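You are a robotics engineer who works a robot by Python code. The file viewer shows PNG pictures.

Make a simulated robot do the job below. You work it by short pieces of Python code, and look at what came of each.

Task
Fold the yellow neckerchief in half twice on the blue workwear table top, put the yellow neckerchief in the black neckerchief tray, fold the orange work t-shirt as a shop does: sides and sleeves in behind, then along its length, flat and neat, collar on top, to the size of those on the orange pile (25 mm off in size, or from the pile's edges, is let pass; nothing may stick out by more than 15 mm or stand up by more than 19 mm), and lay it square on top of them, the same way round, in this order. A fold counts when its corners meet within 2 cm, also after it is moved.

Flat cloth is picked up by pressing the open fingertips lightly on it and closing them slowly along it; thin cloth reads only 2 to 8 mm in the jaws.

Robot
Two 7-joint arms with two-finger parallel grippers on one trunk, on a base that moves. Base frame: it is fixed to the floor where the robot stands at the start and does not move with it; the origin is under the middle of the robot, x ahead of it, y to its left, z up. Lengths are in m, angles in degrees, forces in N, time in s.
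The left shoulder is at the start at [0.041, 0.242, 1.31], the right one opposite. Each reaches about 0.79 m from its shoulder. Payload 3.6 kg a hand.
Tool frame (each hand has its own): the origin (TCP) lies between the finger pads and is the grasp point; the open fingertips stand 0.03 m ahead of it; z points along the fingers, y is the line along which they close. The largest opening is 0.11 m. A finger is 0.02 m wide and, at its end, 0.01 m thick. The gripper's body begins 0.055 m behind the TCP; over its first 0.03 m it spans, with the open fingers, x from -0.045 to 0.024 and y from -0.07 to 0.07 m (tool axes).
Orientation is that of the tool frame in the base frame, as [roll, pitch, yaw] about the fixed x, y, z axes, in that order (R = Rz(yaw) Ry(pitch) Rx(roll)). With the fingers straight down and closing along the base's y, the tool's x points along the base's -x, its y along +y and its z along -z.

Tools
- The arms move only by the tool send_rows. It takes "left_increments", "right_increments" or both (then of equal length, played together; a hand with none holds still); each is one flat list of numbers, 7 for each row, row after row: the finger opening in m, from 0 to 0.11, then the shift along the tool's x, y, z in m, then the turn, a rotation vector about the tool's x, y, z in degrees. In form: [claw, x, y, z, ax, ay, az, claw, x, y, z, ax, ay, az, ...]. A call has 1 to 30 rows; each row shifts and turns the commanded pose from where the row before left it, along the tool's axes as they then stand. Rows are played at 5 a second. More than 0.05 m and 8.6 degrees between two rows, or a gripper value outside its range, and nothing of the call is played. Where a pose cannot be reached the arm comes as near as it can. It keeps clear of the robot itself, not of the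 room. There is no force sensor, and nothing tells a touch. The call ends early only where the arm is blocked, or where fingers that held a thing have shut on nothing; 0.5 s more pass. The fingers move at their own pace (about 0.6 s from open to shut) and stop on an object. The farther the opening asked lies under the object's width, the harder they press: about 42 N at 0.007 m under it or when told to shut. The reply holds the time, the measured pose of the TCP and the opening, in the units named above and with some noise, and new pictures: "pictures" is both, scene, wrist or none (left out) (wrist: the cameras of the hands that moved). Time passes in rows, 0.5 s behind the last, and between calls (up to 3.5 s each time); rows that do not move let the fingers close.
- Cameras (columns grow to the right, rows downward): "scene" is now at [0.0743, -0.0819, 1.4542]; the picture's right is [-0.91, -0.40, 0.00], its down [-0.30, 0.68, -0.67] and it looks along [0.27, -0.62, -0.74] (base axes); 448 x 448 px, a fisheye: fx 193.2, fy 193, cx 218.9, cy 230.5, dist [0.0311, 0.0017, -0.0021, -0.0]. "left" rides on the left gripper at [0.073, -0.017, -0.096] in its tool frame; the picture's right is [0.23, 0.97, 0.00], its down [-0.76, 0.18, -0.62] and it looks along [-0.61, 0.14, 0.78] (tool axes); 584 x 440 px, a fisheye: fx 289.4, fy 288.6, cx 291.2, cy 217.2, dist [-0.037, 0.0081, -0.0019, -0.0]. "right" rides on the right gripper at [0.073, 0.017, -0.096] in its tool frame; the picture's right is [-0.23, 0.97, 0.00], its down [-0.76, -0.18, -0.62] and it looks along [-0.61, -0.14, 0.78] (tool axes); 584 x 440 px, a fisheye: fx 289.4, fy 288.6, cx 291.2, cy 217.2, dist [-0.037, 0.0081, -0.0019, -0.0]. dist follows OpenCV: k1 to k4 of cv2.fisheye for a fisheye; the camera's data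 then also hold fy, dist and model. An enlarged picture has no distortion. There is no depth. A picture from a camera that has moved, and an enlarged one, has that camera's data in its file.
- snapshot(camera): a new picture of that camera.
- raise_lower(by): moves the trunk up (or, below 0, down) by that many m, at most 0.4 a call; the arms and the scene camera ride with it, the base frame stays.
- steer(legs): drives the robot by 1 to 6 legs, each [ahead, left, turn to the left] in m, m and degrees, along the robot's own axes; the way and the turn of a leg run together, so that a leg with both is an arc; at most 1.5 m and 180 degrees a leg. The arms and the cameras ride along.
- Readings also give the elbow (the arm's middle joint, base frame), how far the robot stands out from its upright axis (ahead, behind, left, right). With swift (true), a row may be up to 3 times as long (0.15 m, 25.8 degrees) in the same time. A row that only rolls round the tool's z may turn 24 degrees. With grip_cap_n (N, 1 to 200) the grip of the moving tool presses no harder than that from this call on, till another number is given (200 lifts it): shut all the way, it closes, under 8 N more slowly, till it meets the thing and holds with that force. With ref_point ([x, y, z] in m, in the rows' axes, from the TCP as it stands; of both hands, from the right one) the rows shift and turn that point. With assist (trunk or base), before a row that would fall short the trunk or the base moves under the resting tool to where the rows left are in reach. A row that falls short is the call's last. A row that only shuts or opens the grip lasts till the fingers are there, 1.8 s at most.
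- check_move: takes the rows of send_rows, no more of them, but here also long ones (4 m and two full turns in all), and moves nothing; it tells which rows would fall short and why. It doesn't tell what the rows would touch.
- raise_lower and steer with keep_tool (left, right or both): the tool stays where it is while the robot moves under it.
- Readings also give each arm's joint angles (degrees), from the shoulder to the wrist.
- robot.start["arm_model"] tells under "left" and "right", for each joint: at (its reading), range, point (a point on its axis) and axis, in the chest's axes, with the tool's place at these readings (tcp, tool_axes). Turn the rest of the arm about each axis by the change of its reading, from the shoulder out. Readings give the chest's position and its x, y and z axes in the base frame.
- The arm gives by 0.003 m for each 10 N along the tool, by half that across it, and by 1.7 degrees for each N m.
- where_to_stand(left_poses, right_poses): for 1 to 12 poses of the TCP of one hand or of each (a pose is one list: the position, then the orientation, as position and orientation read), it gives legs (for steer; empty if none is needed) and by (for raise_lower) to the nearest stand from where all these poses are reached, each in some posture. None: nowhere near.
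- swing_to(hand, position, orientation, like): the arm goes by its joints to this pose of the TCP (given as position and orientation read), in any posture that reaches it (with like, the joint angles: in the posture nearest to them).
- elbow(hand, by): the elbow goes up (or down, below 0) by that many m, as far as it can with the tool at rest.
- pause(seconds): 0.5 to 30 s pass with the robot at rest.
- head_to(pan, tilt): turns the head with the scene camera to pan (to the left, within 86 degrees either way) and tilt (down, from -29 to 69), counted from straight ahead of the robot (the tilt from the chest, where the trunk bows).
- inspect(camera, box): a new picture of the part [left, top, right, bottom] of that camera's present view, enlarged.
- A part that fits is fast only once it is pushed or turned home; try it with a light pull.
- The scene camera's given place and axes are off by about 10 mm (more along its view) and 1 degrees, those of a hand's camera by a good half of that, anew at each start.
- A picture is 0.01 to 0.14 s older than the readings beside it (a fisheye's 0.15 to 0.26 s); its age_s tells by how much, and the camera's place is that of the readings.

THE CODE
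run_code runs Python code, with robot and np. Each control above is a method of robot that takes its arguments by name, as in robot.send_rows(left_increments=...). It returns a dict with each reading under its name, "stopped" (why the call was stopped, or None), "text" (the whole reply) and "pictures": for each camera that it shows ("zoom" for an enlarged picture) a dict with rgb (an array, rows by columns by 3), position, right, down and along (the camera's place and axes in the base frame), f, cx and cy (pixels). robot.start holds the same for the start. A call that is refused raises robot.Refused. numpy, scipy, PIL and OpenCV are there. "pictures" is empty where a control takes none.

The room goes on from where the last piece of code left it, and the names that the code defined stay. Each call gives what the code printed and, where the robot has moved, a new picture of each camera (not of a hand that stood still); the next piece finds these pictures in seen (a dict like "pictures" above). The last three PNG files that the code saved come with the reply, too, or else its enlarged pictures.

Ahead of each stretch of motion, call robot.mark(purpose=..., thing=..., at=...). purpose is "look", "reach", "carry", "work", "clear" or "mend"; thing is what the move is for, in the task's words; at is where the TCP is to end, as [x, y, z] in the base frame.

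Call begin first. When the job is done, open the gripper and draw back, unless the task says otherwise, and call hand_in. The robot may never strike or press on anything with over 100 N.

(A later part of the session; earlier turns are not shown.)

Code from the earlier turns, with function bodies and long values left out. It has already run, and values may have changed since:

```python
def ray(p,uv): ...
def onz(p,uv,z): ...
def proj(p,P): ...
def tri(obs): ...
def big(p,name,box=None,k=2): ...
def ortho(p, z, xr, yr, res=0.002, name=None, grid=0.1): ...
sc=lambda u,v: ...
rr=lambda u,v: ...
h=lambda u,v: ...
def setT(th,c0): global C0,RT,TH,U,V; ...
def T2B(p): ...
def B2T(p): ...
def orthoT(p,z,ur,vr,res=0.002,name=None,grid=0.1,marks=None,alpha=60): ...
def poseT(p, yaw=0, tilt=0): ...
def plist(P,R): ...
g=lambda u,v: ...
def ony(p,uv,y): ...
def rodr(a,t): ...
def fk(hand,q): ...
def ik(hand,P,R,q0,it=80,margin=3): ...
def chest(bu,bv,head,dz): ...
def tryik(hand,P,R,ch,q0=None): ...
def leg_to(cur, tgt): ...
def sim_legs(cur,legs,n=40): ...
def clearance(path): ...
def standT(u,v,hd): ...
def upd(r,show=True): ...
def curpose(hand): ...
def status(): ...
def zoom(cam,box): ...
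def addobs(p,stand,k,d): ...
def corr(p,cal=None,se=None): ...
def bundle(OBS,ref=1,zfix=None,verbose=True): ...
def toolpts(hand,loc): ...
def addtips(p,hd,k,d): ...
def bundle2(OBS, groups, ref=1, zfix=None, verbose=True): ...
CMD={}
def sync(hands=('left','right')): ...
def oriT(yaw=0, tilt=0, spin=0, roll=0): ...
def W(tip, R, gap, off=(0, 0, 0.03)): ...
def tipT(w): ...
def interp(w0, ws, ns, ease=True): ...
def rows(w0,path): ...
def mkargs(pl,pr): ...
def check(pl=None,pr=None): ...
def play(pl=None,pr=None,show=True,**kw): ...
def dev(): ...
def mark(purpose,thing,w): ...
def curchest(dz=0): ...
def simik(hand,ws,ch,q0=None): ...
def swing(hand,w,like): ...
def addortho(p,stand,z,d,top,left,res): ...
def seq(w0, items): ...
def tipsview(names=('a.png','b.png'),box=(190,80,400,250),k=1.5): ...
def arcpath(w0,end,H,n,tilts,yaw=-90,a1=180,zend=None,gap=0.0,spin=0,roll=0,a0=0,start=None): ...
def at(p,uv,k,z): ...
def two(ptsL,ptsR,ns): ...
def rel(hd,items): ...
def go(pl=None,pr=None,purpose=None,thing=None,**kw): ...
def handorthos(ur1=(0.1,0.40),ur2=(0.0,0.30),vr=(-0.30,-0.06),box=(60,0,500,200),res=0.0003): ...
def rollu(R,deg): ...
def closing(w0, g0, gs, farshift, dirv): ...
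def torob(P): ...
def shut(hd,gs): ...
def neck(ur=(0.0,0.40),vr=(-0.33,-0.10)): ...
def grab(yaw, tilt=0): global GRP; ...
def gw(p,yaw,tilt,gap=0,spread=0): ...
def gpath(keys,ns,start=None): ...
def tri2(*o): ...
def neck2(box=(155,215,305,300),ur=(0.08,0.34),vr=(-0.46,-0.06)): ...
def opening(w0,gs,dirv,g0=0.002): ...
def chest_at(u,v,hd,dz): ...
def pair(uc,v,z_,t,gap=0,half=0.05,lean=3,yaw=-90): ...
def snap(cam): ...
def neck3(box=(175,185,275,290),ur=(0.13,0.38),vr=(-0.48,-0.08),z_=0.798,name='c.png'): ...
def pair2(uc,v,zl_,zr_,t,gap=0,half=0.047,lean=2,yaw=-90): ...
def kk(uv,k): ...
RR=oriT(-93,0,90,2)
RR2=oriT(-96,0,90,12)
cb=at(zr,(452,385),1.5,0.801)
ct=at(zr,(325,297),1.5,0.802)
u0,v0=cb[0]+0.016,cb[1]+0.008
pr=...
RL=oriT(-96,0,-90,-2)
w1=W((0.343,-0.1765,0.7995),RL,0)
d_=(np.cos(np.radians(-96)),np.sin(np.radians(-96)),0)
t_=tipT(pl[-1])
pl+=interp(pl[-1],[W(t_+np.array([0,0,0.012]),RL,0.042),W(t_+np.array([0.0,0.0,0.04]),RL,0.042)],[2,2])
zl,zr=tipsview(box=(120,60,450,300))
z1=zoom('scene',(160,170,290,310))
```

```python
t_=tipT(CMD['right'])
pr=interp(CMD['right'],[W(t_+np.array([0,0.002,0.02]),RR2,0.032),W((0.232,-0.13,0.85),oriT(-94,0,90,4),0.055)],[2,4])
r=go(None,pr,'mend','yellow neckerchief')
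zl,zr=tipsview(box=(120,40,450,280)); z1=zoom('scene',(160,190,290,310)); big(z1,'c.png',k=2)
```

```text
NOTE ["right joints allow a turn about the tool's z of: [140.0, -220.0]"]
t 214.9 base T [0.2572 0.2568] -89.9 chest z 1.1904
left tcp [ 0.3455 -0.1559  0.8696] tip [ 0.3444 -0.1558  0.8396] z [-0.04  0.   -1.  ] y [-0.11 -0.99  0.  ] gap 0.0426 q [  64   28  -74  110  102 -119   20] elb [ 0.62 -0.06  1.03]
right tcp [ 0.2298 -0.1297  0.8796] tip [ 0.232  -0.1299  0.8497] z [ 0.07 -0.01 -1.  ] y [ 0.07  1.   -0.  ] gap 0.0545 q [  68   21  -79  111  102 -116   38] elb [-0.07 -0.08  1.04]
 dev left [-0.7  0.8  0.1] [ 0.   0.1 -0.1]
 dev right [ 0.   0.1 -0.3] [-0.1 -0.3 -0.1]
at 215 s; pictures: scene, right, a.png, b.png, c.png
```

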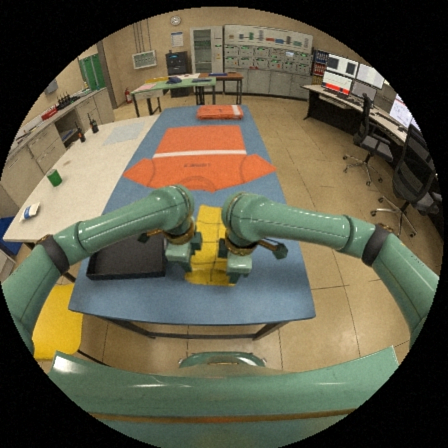

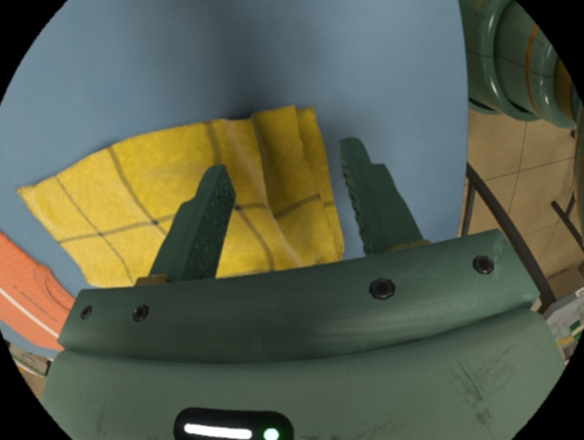

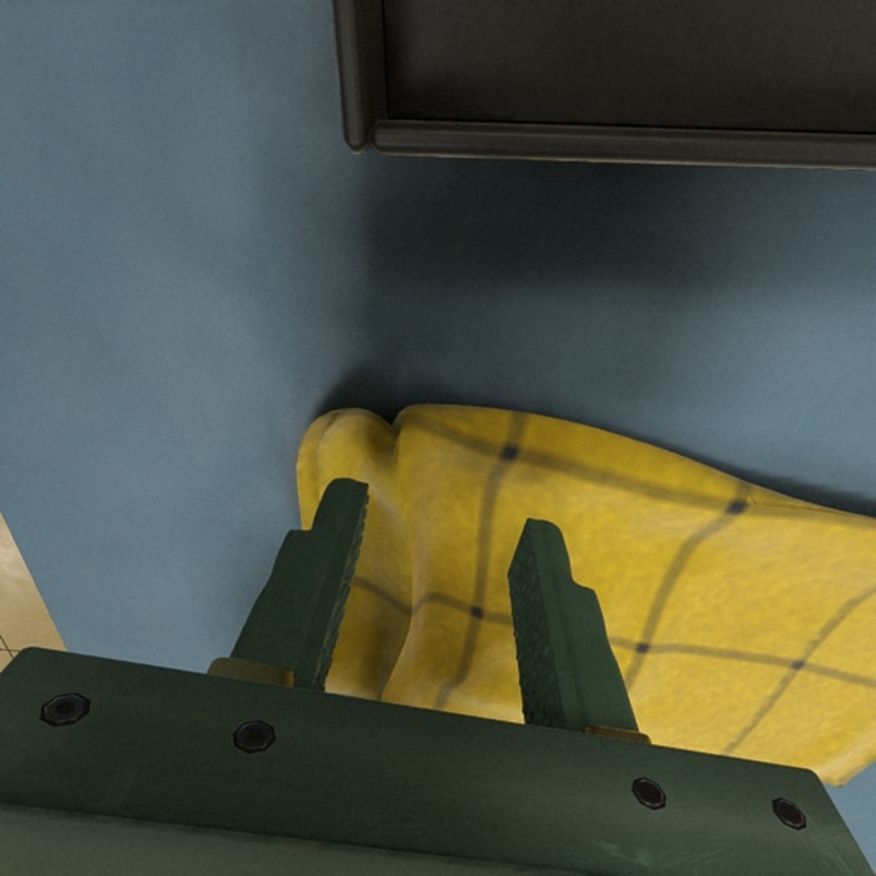

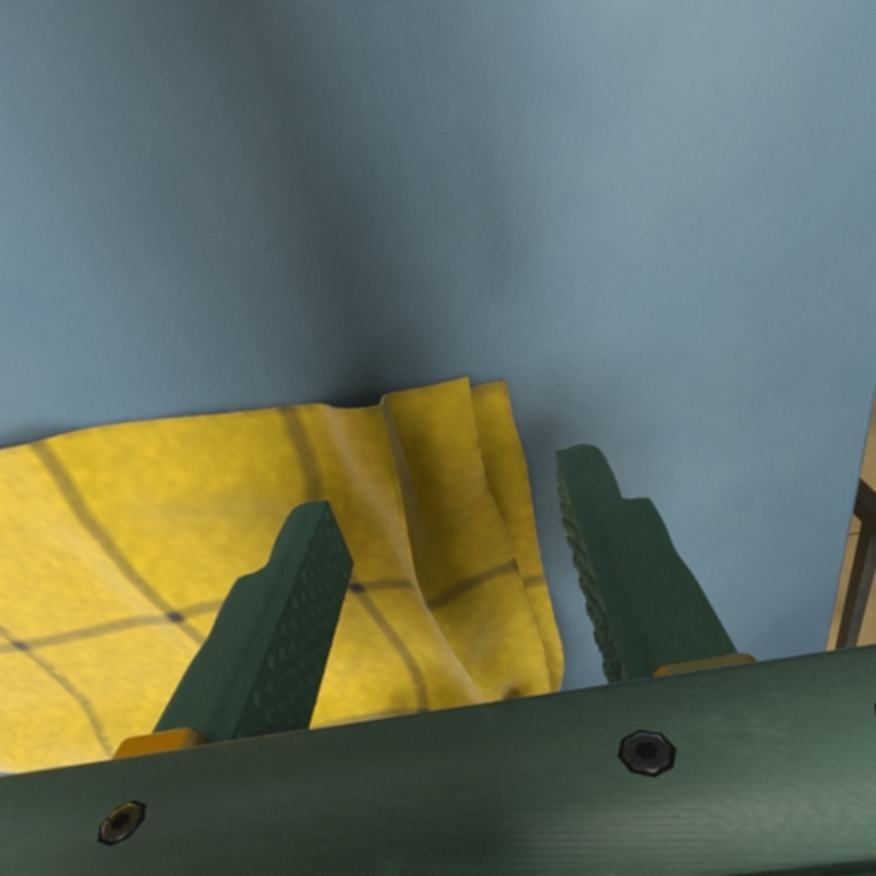

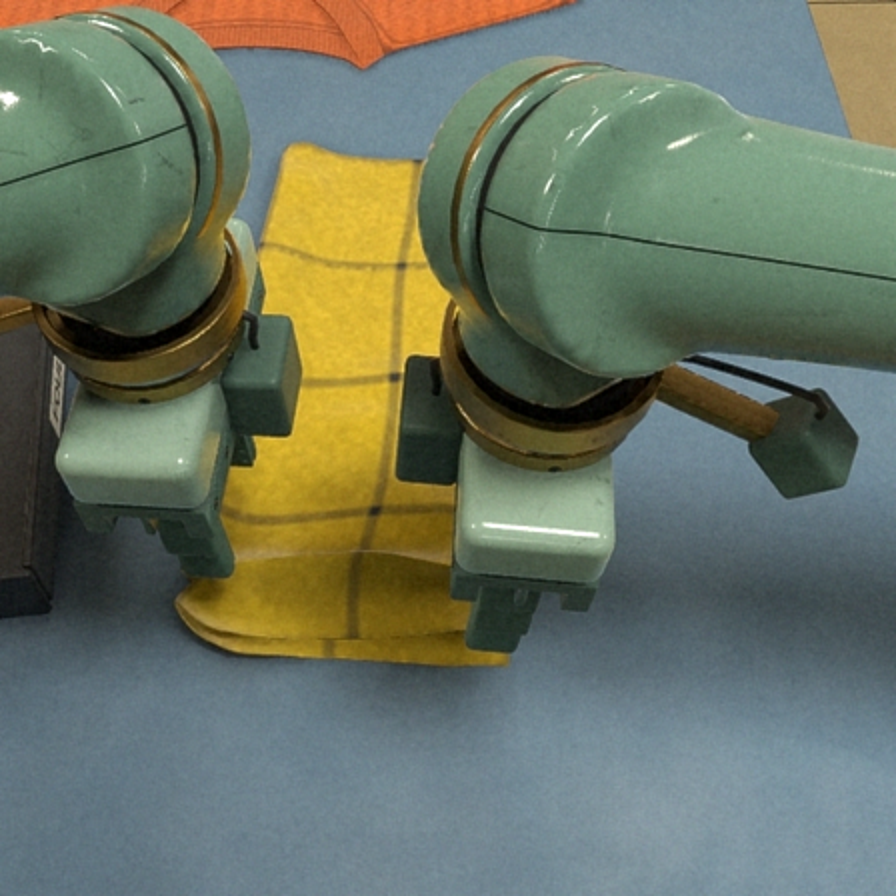

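```python
print('R',[at(zr,uv,1.5,0.802).round(4).tolist() for uv in [(468,376),(508,381),(385,397),(320,404),(287,407),(517,566),(543,579),(428,608),(355,588)]])
print('L',[at(zl,uv,1.5,0.803).round(4).tolist() for uv in [(330,410),(297,470),(395,425),(510,452),(477,612),(520,412)]])
z2=zoom('scene',(130,270,320,340))
orthoT([corr(z1)],0.799,(0.15,0.42),(-0.46,-0.04),0.0004,'a.png',grid=0.05)
orthoT([corr(z2)],0.795,(0.1,0.45),(-0.12,0.06),0.0004,'b.png',grid=0.05)
```

```text
R [[0.2179, -0.1192, 0.802], [0.2227, -0.1085, 0.802], [0.2165, -0.1446, 0.802], [0.2127, -0.164, 0.802], [0.2106, -0.1738, 0.802], [0.2907, -0.1215, 0.802], [0.2999, -0.1134, 0.802], [0.3009, -0.1605, 0.802], [0.2825, -0.184, 0.802]]
L [[0.3602, -0.1196, 0.803], [0.3384, -0.1084, 0.803], [0.3582, -0.1396, 0.803], [0.3544, -0.1768, 0.803], [0.2852, -0.1768, 0.803], [0.3676, -0.1773, 0.803]]
at 215 s; pictures: a.png, b.png
```

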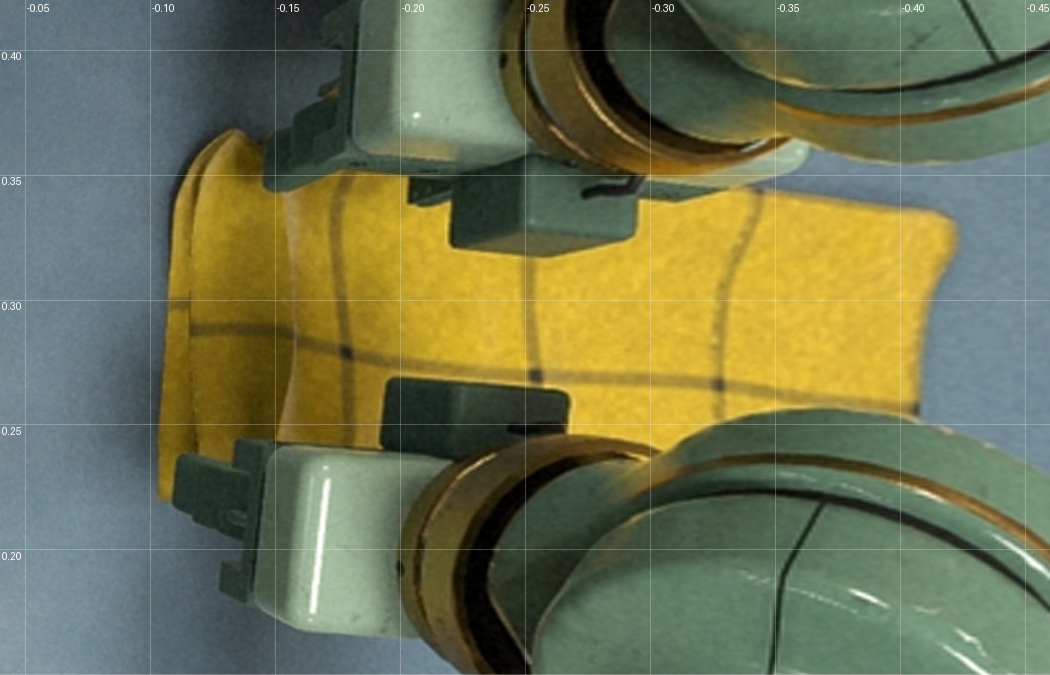

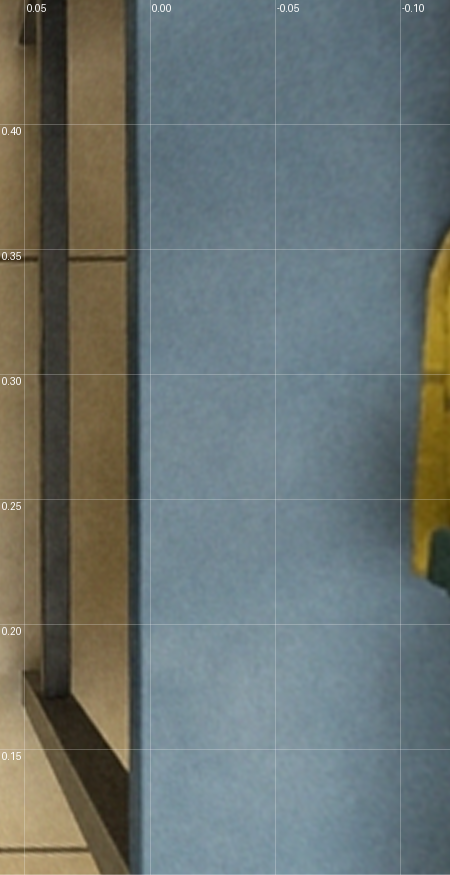

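```python
RL=oriT(-92,0,-90,-2); RR=oriT(-92,0,90,2)
g0=0.052
wl=W((0.338,-0.158,0.7978),RL,g0); wr=W((0.241,-0.157,0.8012),RR,g0)
pl,pr=two([W((0.338,-0.158,0.815),RL,g0),wl],[W((0.241,-0.156,0.82),RR,g0),wr],[3,3])
d_=(0,-1,0)
gs=[0.052,0.057,0.062,0.067,0.072,0.076]
r=go(pl+opening(wl,gs,d_,g0),pr+opening(wr,gs,d_,g0),'mend','yellow neckerchief')
zl,zr=tipsview(box=(120,40,450,280)); z1=zoom('scene',(160,190,290,310)); big(z1,'c.png',k=2)
```

```text
NOTE ["left joints allow a turn about the tool's z of: [190.0, -150.0]", "right joints allow a turn about the tool's z of: [140.0, -200.0]"]
t 217.6 base T [0.2572 0.2568] -89.9 chest z 1.1902
left tcp [ 0.3383 -0.1462  0.8289] tip [ 0.3372 -0.1462  0.7989] z [-0.04  0.   -1.  ] y [-0.04 -1.   -0.  ] gap 0.0762 q [  58   27  -74  108   94 -115   20] elb [ 0.62 -0.04  1.01]
right tcp [ 0.2398 -0.145   0.832 ] tip [ 0.2408 -0.1451  0.802 ] z [ 0.03 -0.   -1.  ] y [ 0.04  1.   -0.  ] gap 0.0762 q [  62   17  -79  101   94 -114   29] elb [-0.05 -0.07  1.01]
 dev left [-0.8 -0.2  1.1] [ 0.   0.1 -0.1]
 dev right [-0.2 -0.1  0.8] [-0.1  0.  -0.1]
at 218 s; pictures: scene, right, left, a.png, b.png, c.png
```

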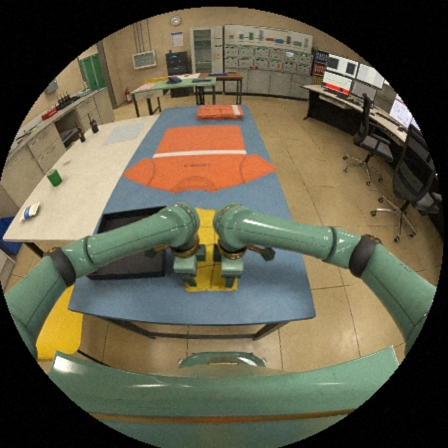

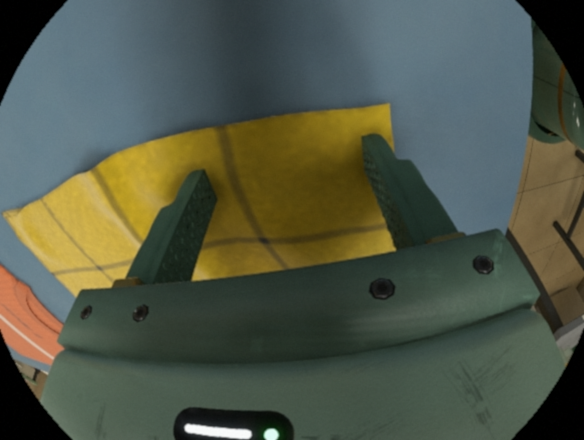

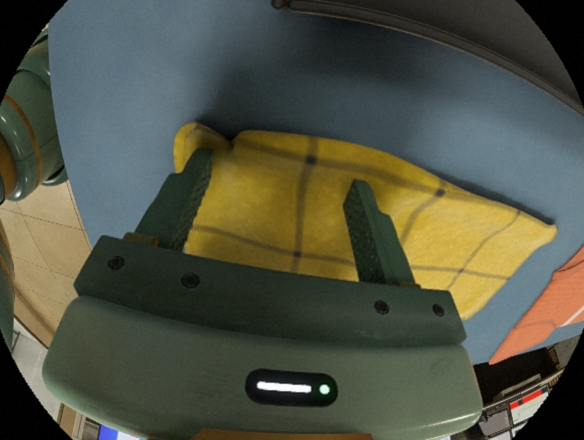

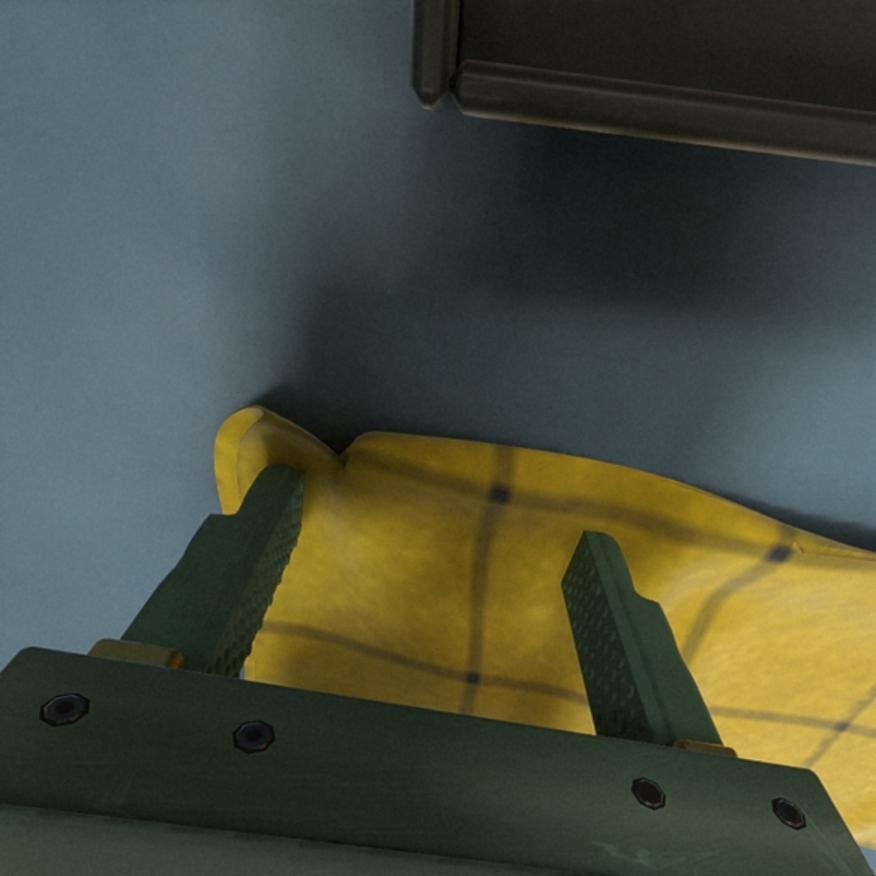

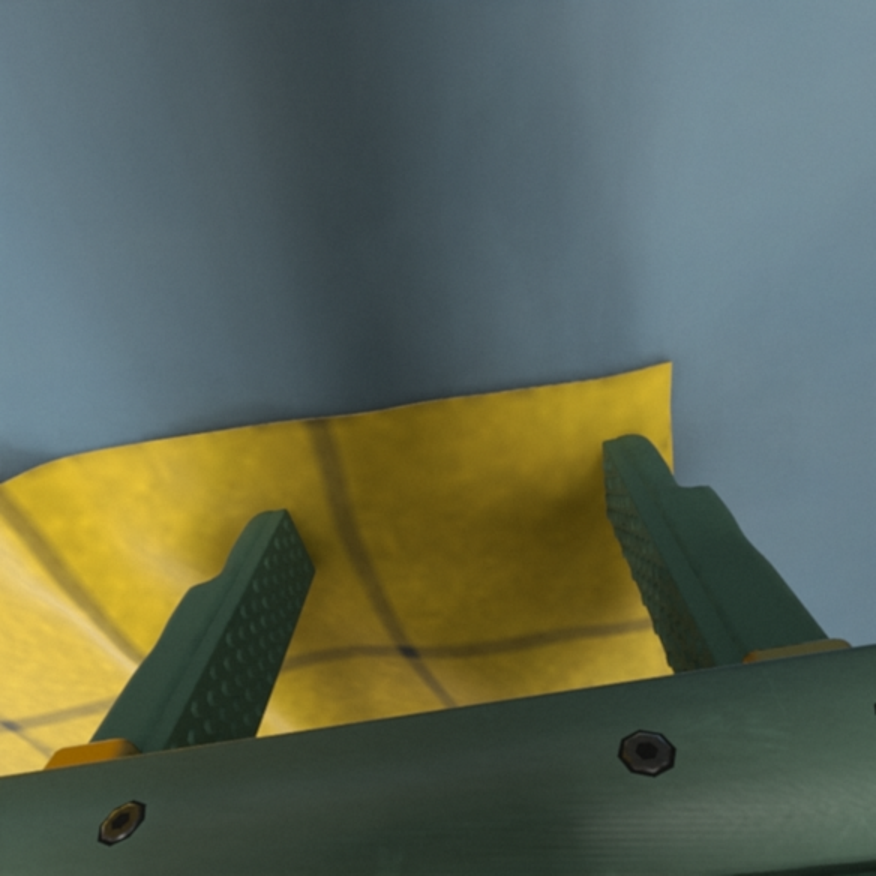

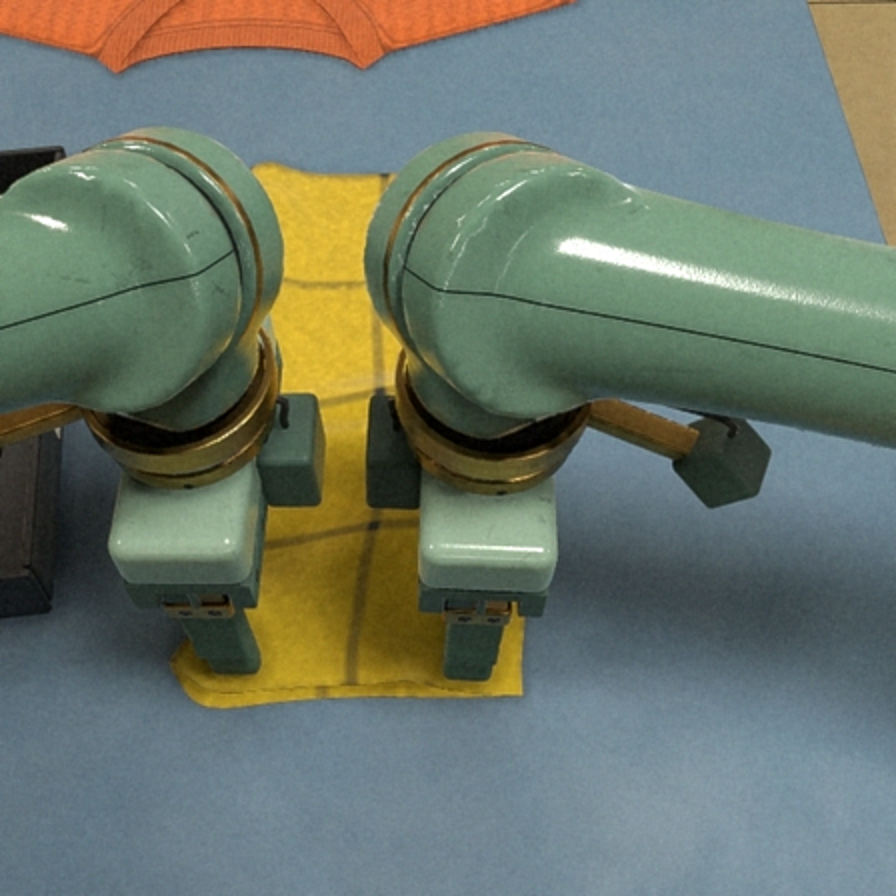

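```python
ct=at(zr,(671,362),1.5,0.802); print(ct.round(4), at(z1,(522,696),2,0.799).round(4), at(z1,(205,707),2,0.799).round(4))
robot.mark(purpose='work',thing='yellow neckerchief',at=[float(x) for x in T2B((0.29,-0.02,0.83))])
r=robot.steer(legs=[[-0.126,0.0,0.0]]); upd(r); 
zl,zr=tipsview(box=(120,40,450,280)); z1=zoom('scene',(160,190,290,310)); big(z1,'c.png',k=2)
```

```text
[ 0.2178 -0.0903  0.802 ] [ 0.2152 -0.0894  0.799 ] [ 0.3503 -0.0857  0.799 ]
t 219.2 base T [0.2566 0.3827] -90.4 chest z 1.1902
left tcp [ 0.339  -0.019   0.8284] tip [ 0.338  -0.019   0.7984] z [-0.03 -0.   -1.  ] y [-0.04 -1.    0.  ] gap 0.0762 q [  58   27  -74  108   94 -115   20] elb [0.62 0.08 1.01]
right tcp [ 0.2401 -0.0177  0.8319] tip [ 0.2411 -0.0179  0.8019] z [ 0.03 -0.01 -1.  ] y [ 0.04  1.   -0.01] gap 0.0763 q [  62   17  -79  101   94 -114   29] elb [-0.04  0.06  1.01]
at 219 s; pictures: scene, right, left, a.png, b.png, c.png
```

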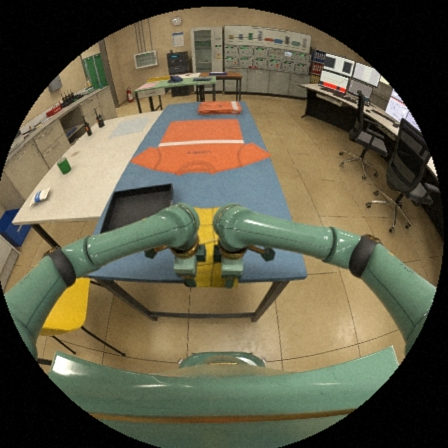

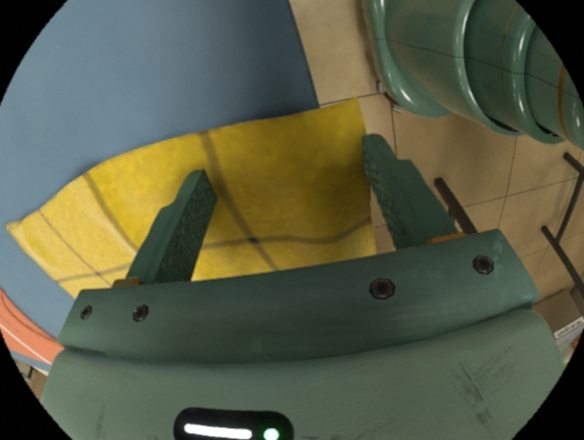

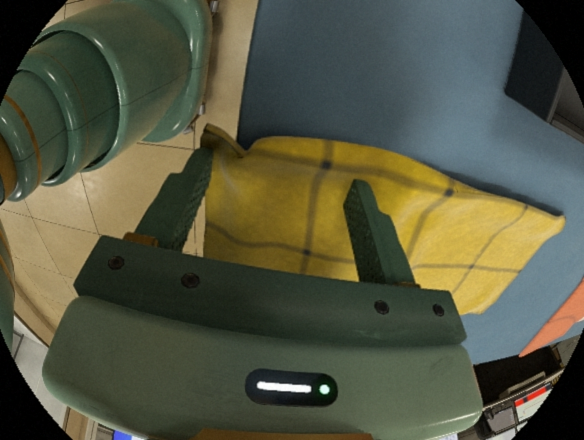

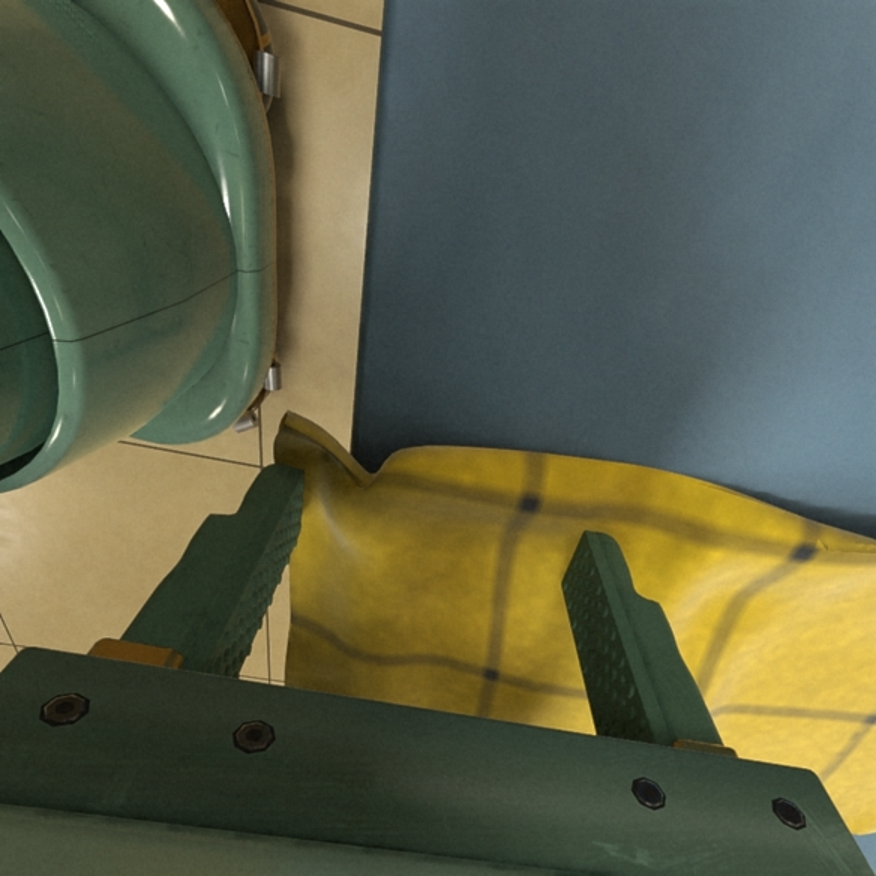

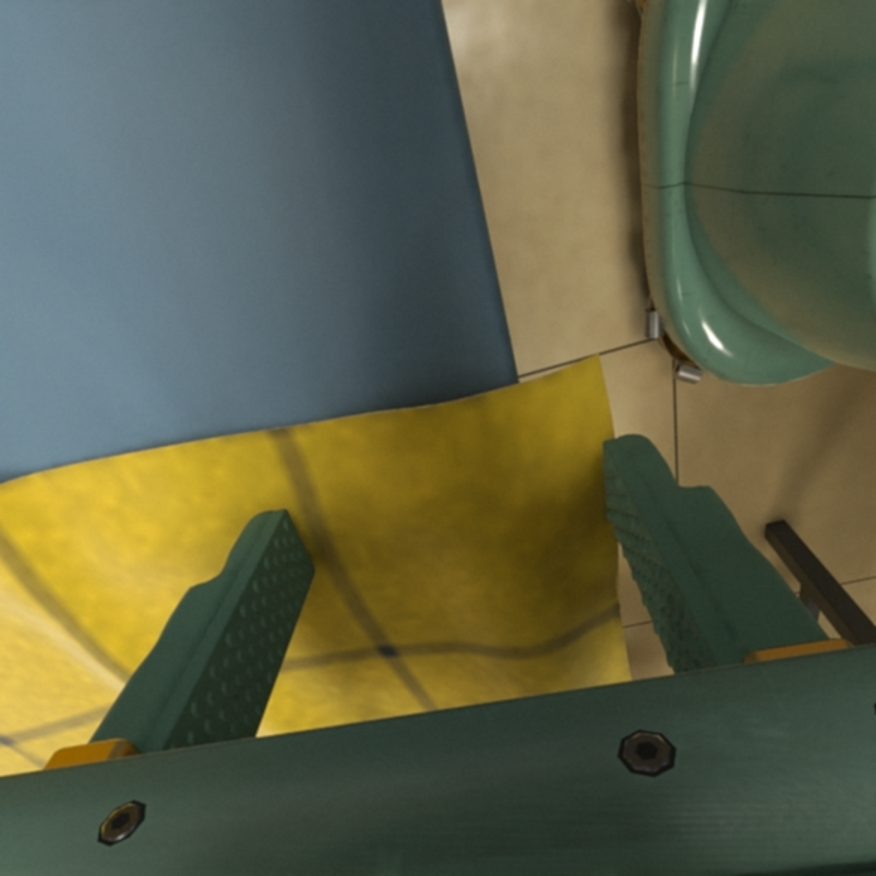

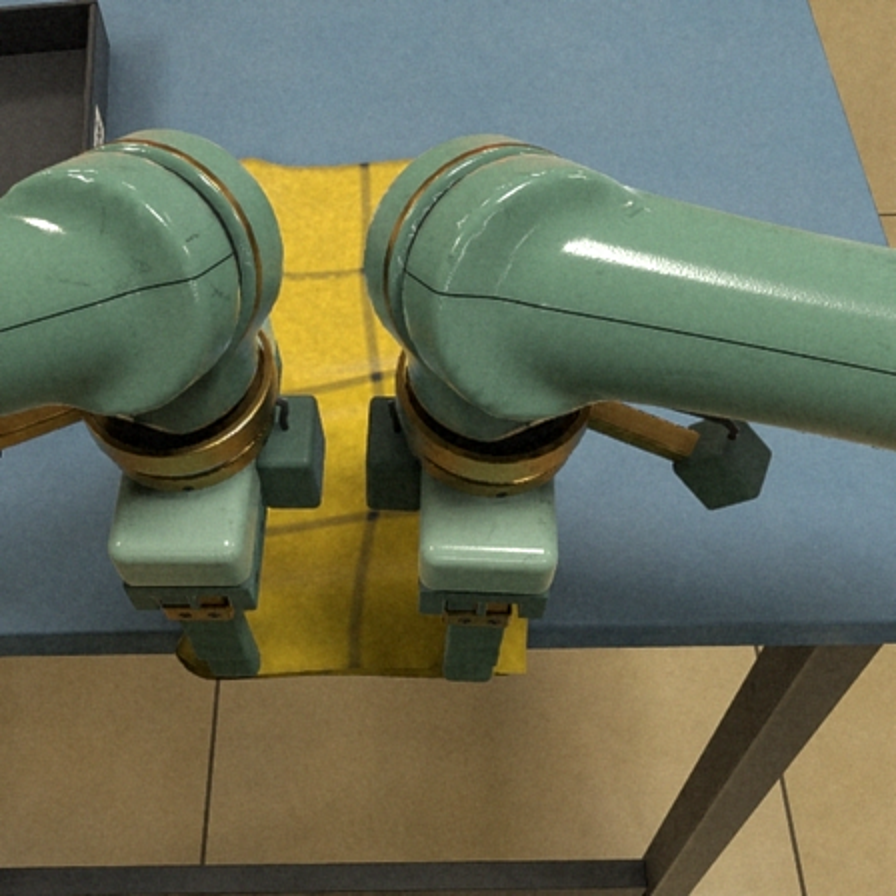

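```python
sync()
pl=rel('left',[((0,0,0.008),0.076),((0,0,0.022),0.07),((0,0,0.04),0.06)]); pr=rel('right',[((0,0,0.008),0.076),((0,0,0.022),0.07),((0,0,0.04),0.06)])
r=go(pl,pr,'reach','yellow neckerchief',pictures='none')
r=robot.steer(legs=[[-0.115,0.03,0.4]]); upd(r); sync()
zl,zr=tipsview(box=(20,60,320,300)); z1=zoom('scene',(160,190,290,310)); big(z1,'c.png',k=2)
```

```text
Traceback (most recent call last):
  File "code123", line 3, in <module>
    r=go(pl,pr,'reach','yellow neckerchief',pictures='none')
  File "code41", line 8, in go
    return play(pl,pr,**kw)
  File "code19", line 45, in play
    r=robot.send_rows(**mkargs(pl,pr),pictures='none',**kw);upd(r,False)
TypeError: __main__.Robot.__getattr__.<locals>.call() got multiple values for keyword argument 'pictures'
at 219 s; pictures: scene
```

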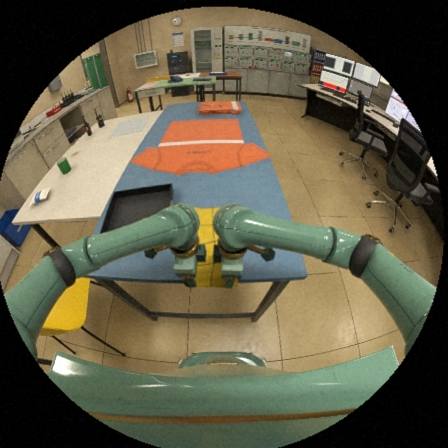

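```python
r=go(pl,pr,'reach','yellow neckerchief')
r=robot.steer(legs=[[-0.115,0.03,0.4]]); upd(r); sync()
zl,zr=tipsview(box=(250,60,550,300))[0],zoom('right',(30,60,330,300)); big(zr,'b.png',k=1.5); z1=zoom('scene',(160,190,290,310)); big(z1,'c.png',k=2)
```

```text
NOTE ["left joints allow a turn about the tool's z of: [210.0, -150.0]", "right joints allow a turn about the tool's z of: [140.0, -210.0]"]
t 220.6 base T [0.2567 0.3828] -90.4 chest z 1.1902
left tcp [ 0.339  -0.0187  0.868 ] tip [ 0.3379 -0.0187  0.838 ] z [-0.03 -0.   -1.  ] y [-0.04 -1.    0.  ] gap 0.0601 q [  64   28  -75  112  102 -119   26] elb [0.62 0.07 1.03]
right tcp [ 0.2395 -0.0182  0.8712] tip [ 0.2406 -0.0184  0.8412] z [ 0.03 -0.   -1.  ] y [ 0.04  1.   -0.  ] gap 0.0603 q [  68   17  -79  105  102 -118   34] elb [-0.05  0.05  1.04]
 dev left [-0.   0.3 -0.4] [0. 0. 0.]
 dev right [-0.5 -0.5 -0.7] [ 0.1 -0.   0. ]
t 222.2 base T [0.2885 0.4957] -89.8 chest z 1.1902
left tcp [0.3717 0.0961 0.8686] tip [0.3706 0.0961 0.8386] z [-0.04 -0.   -1.  ] y [-0.03 -1.    0.  ] gap 0.0601 q [  64   28  -75  112  102 -119   26] elb [0.65 0.18 1.03]
right tcp [0.273  0.0962 0.872 ] tip [0.274 0.096 0.842] z [ 0.03 -0.   -1.  ] y [ 0.03  1.   -0.  ] gap 0.0603 q [  68   17  -80  105  102 -118   34] elb [-0.02  0.16  1.04]
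at 222 s; pictures: scene, right, left, a.png, b.png, c.png
```

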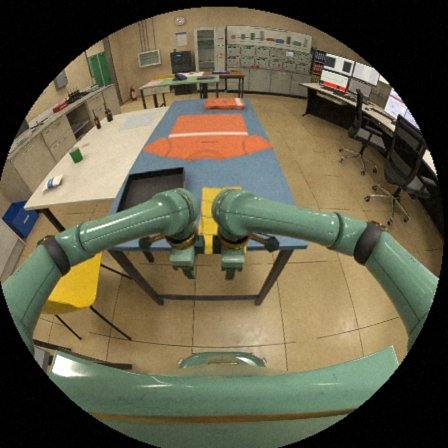

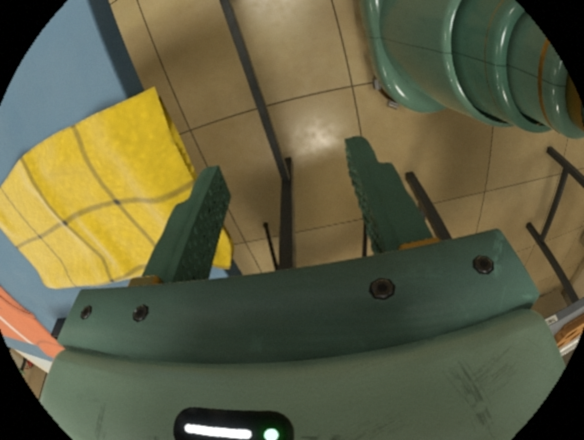

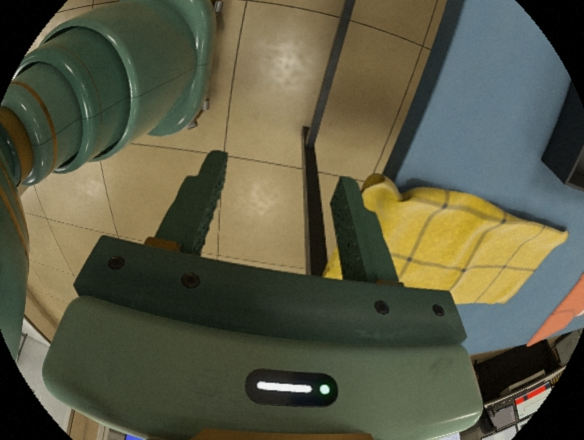

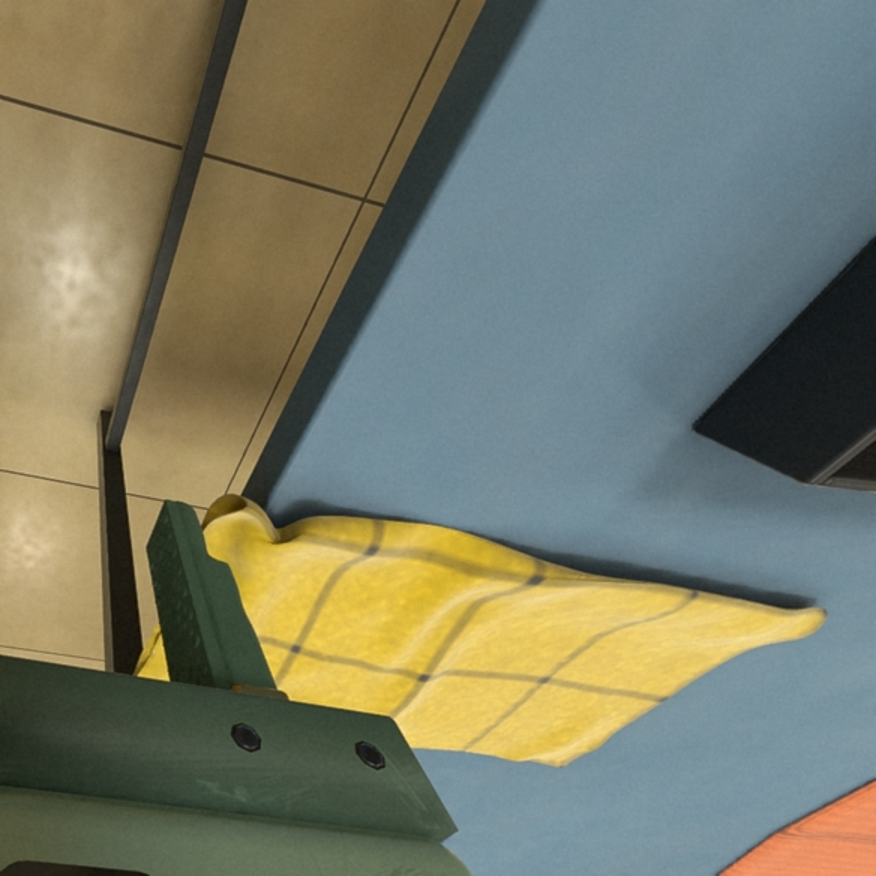

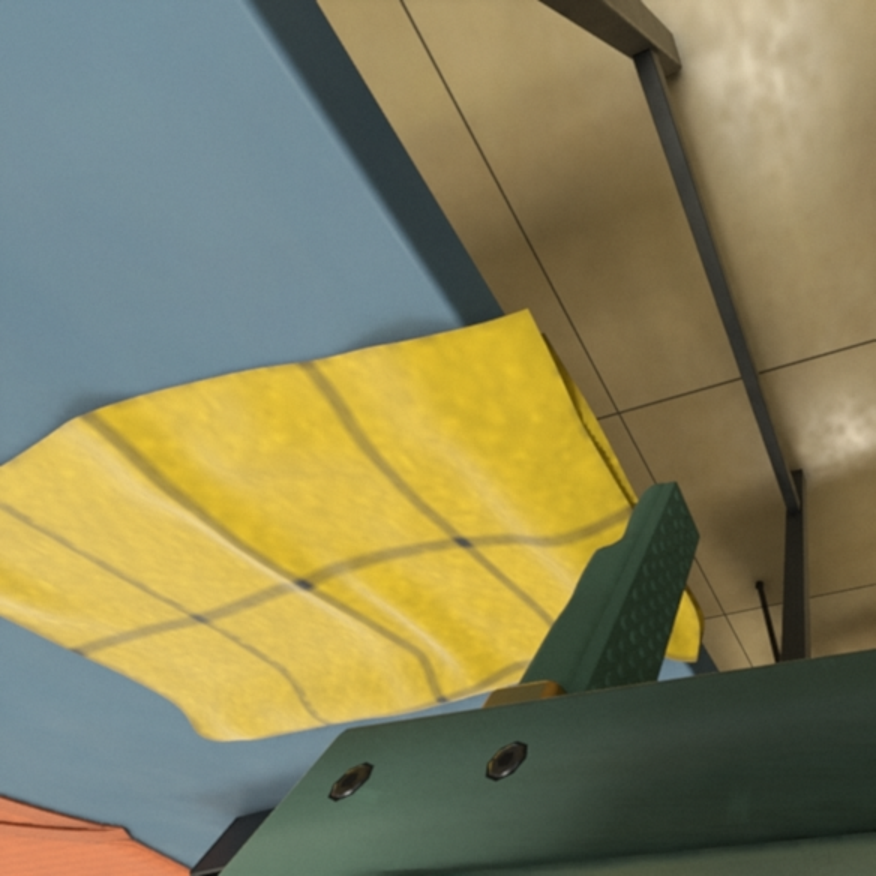

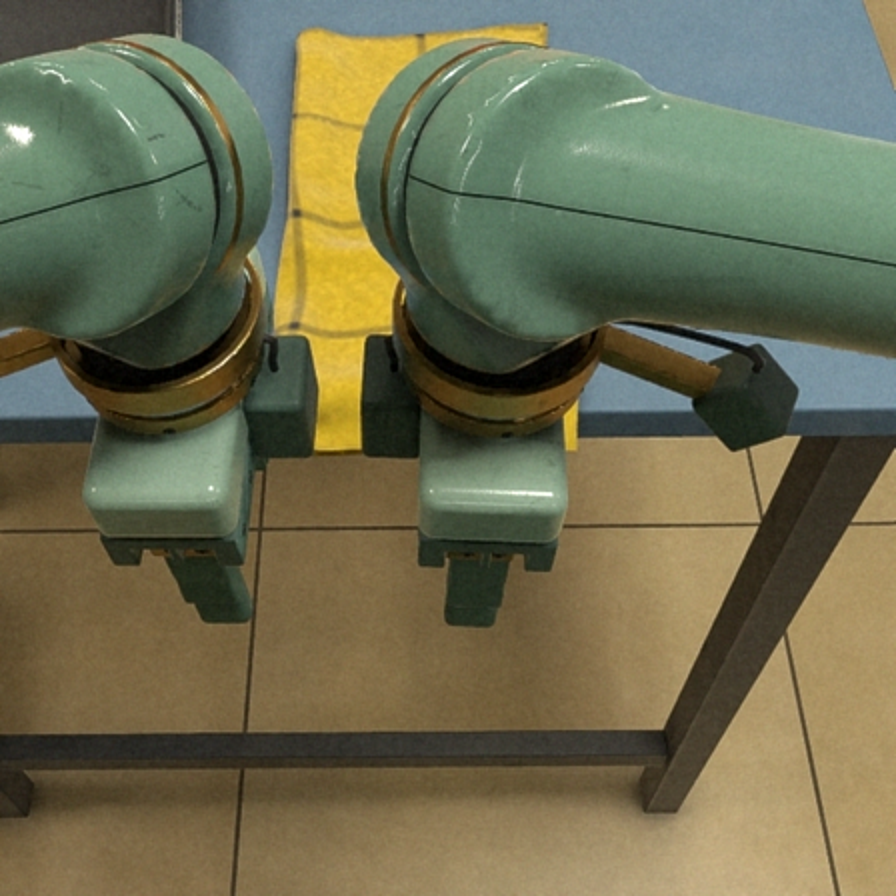

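```python
def pr2(uc,v,z_,t,gap=0,half=0.053,lean=2,yaw=-90,dzr=0.0035):
    return pair2(uc,v,z_,z_+dzr,t,gap,half,lean,yaw)
ks_=[pr2(0.305,0.075,0.825,35,0.055),pr2(0.291,0.045,0.792,75,0.055)]
pl,pr=two([k[0] for k in ks_],[k[1] for k in ks_],[7,7])
print(check(pl,pr))
```

```text
left_increments 14 max step 0.0099 5.7
right_increments 14 max step 0.0098 5.7
every row is in reach
None
at 222 s; pictures: scene
```

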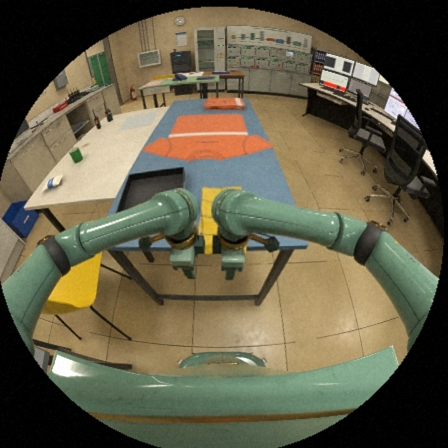

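```python
r=go(pl,pr,'reach','yellow neckerchief')
zl,zr=tipsview(box=(160,60,420,300)); z1=zoom('scene',(170,180,280,290)); big(z1,'c.png',k=2)
```

```text
NOTE ["left joints allow a turn about the tool's z of: [270.0, -180.0]", "right joints allow a turn about the tool's z of: [180.0, -280.0]"]
t 225.5 base T [0.2885 0.4957] -89.8 chest z 1.1901
left tcp [0.3451 0.0739 0.7991] tip [0.344  0.0449 0.7912] z [-0.03 -0.96 -0.26] y [ 0.   -0.26  0.96] gap 0.054 q [  48   22 -106  103   -5 -110   53] elb [0.62 0.24 0.95]
right tcp [0.2366 0.0742 0.8031] tip [0.2378 0.0453 0.7953] z [ 0.04 -0.96 -0.26] y [-0.    0.26 -0.97] gap 0.0543 q [  53   20 -112  104    3 -116   60] elb [-0.03  0.22  0.97]
 dev left [ 0.  -0.1 -0.8] [0.2 0.1 0. ]
 dev right [-0.2  0.3 -0.2] [0.1 0.  0.3]
at 226 s; pictures: scene, right, left, a.png, b.png, c.png
```

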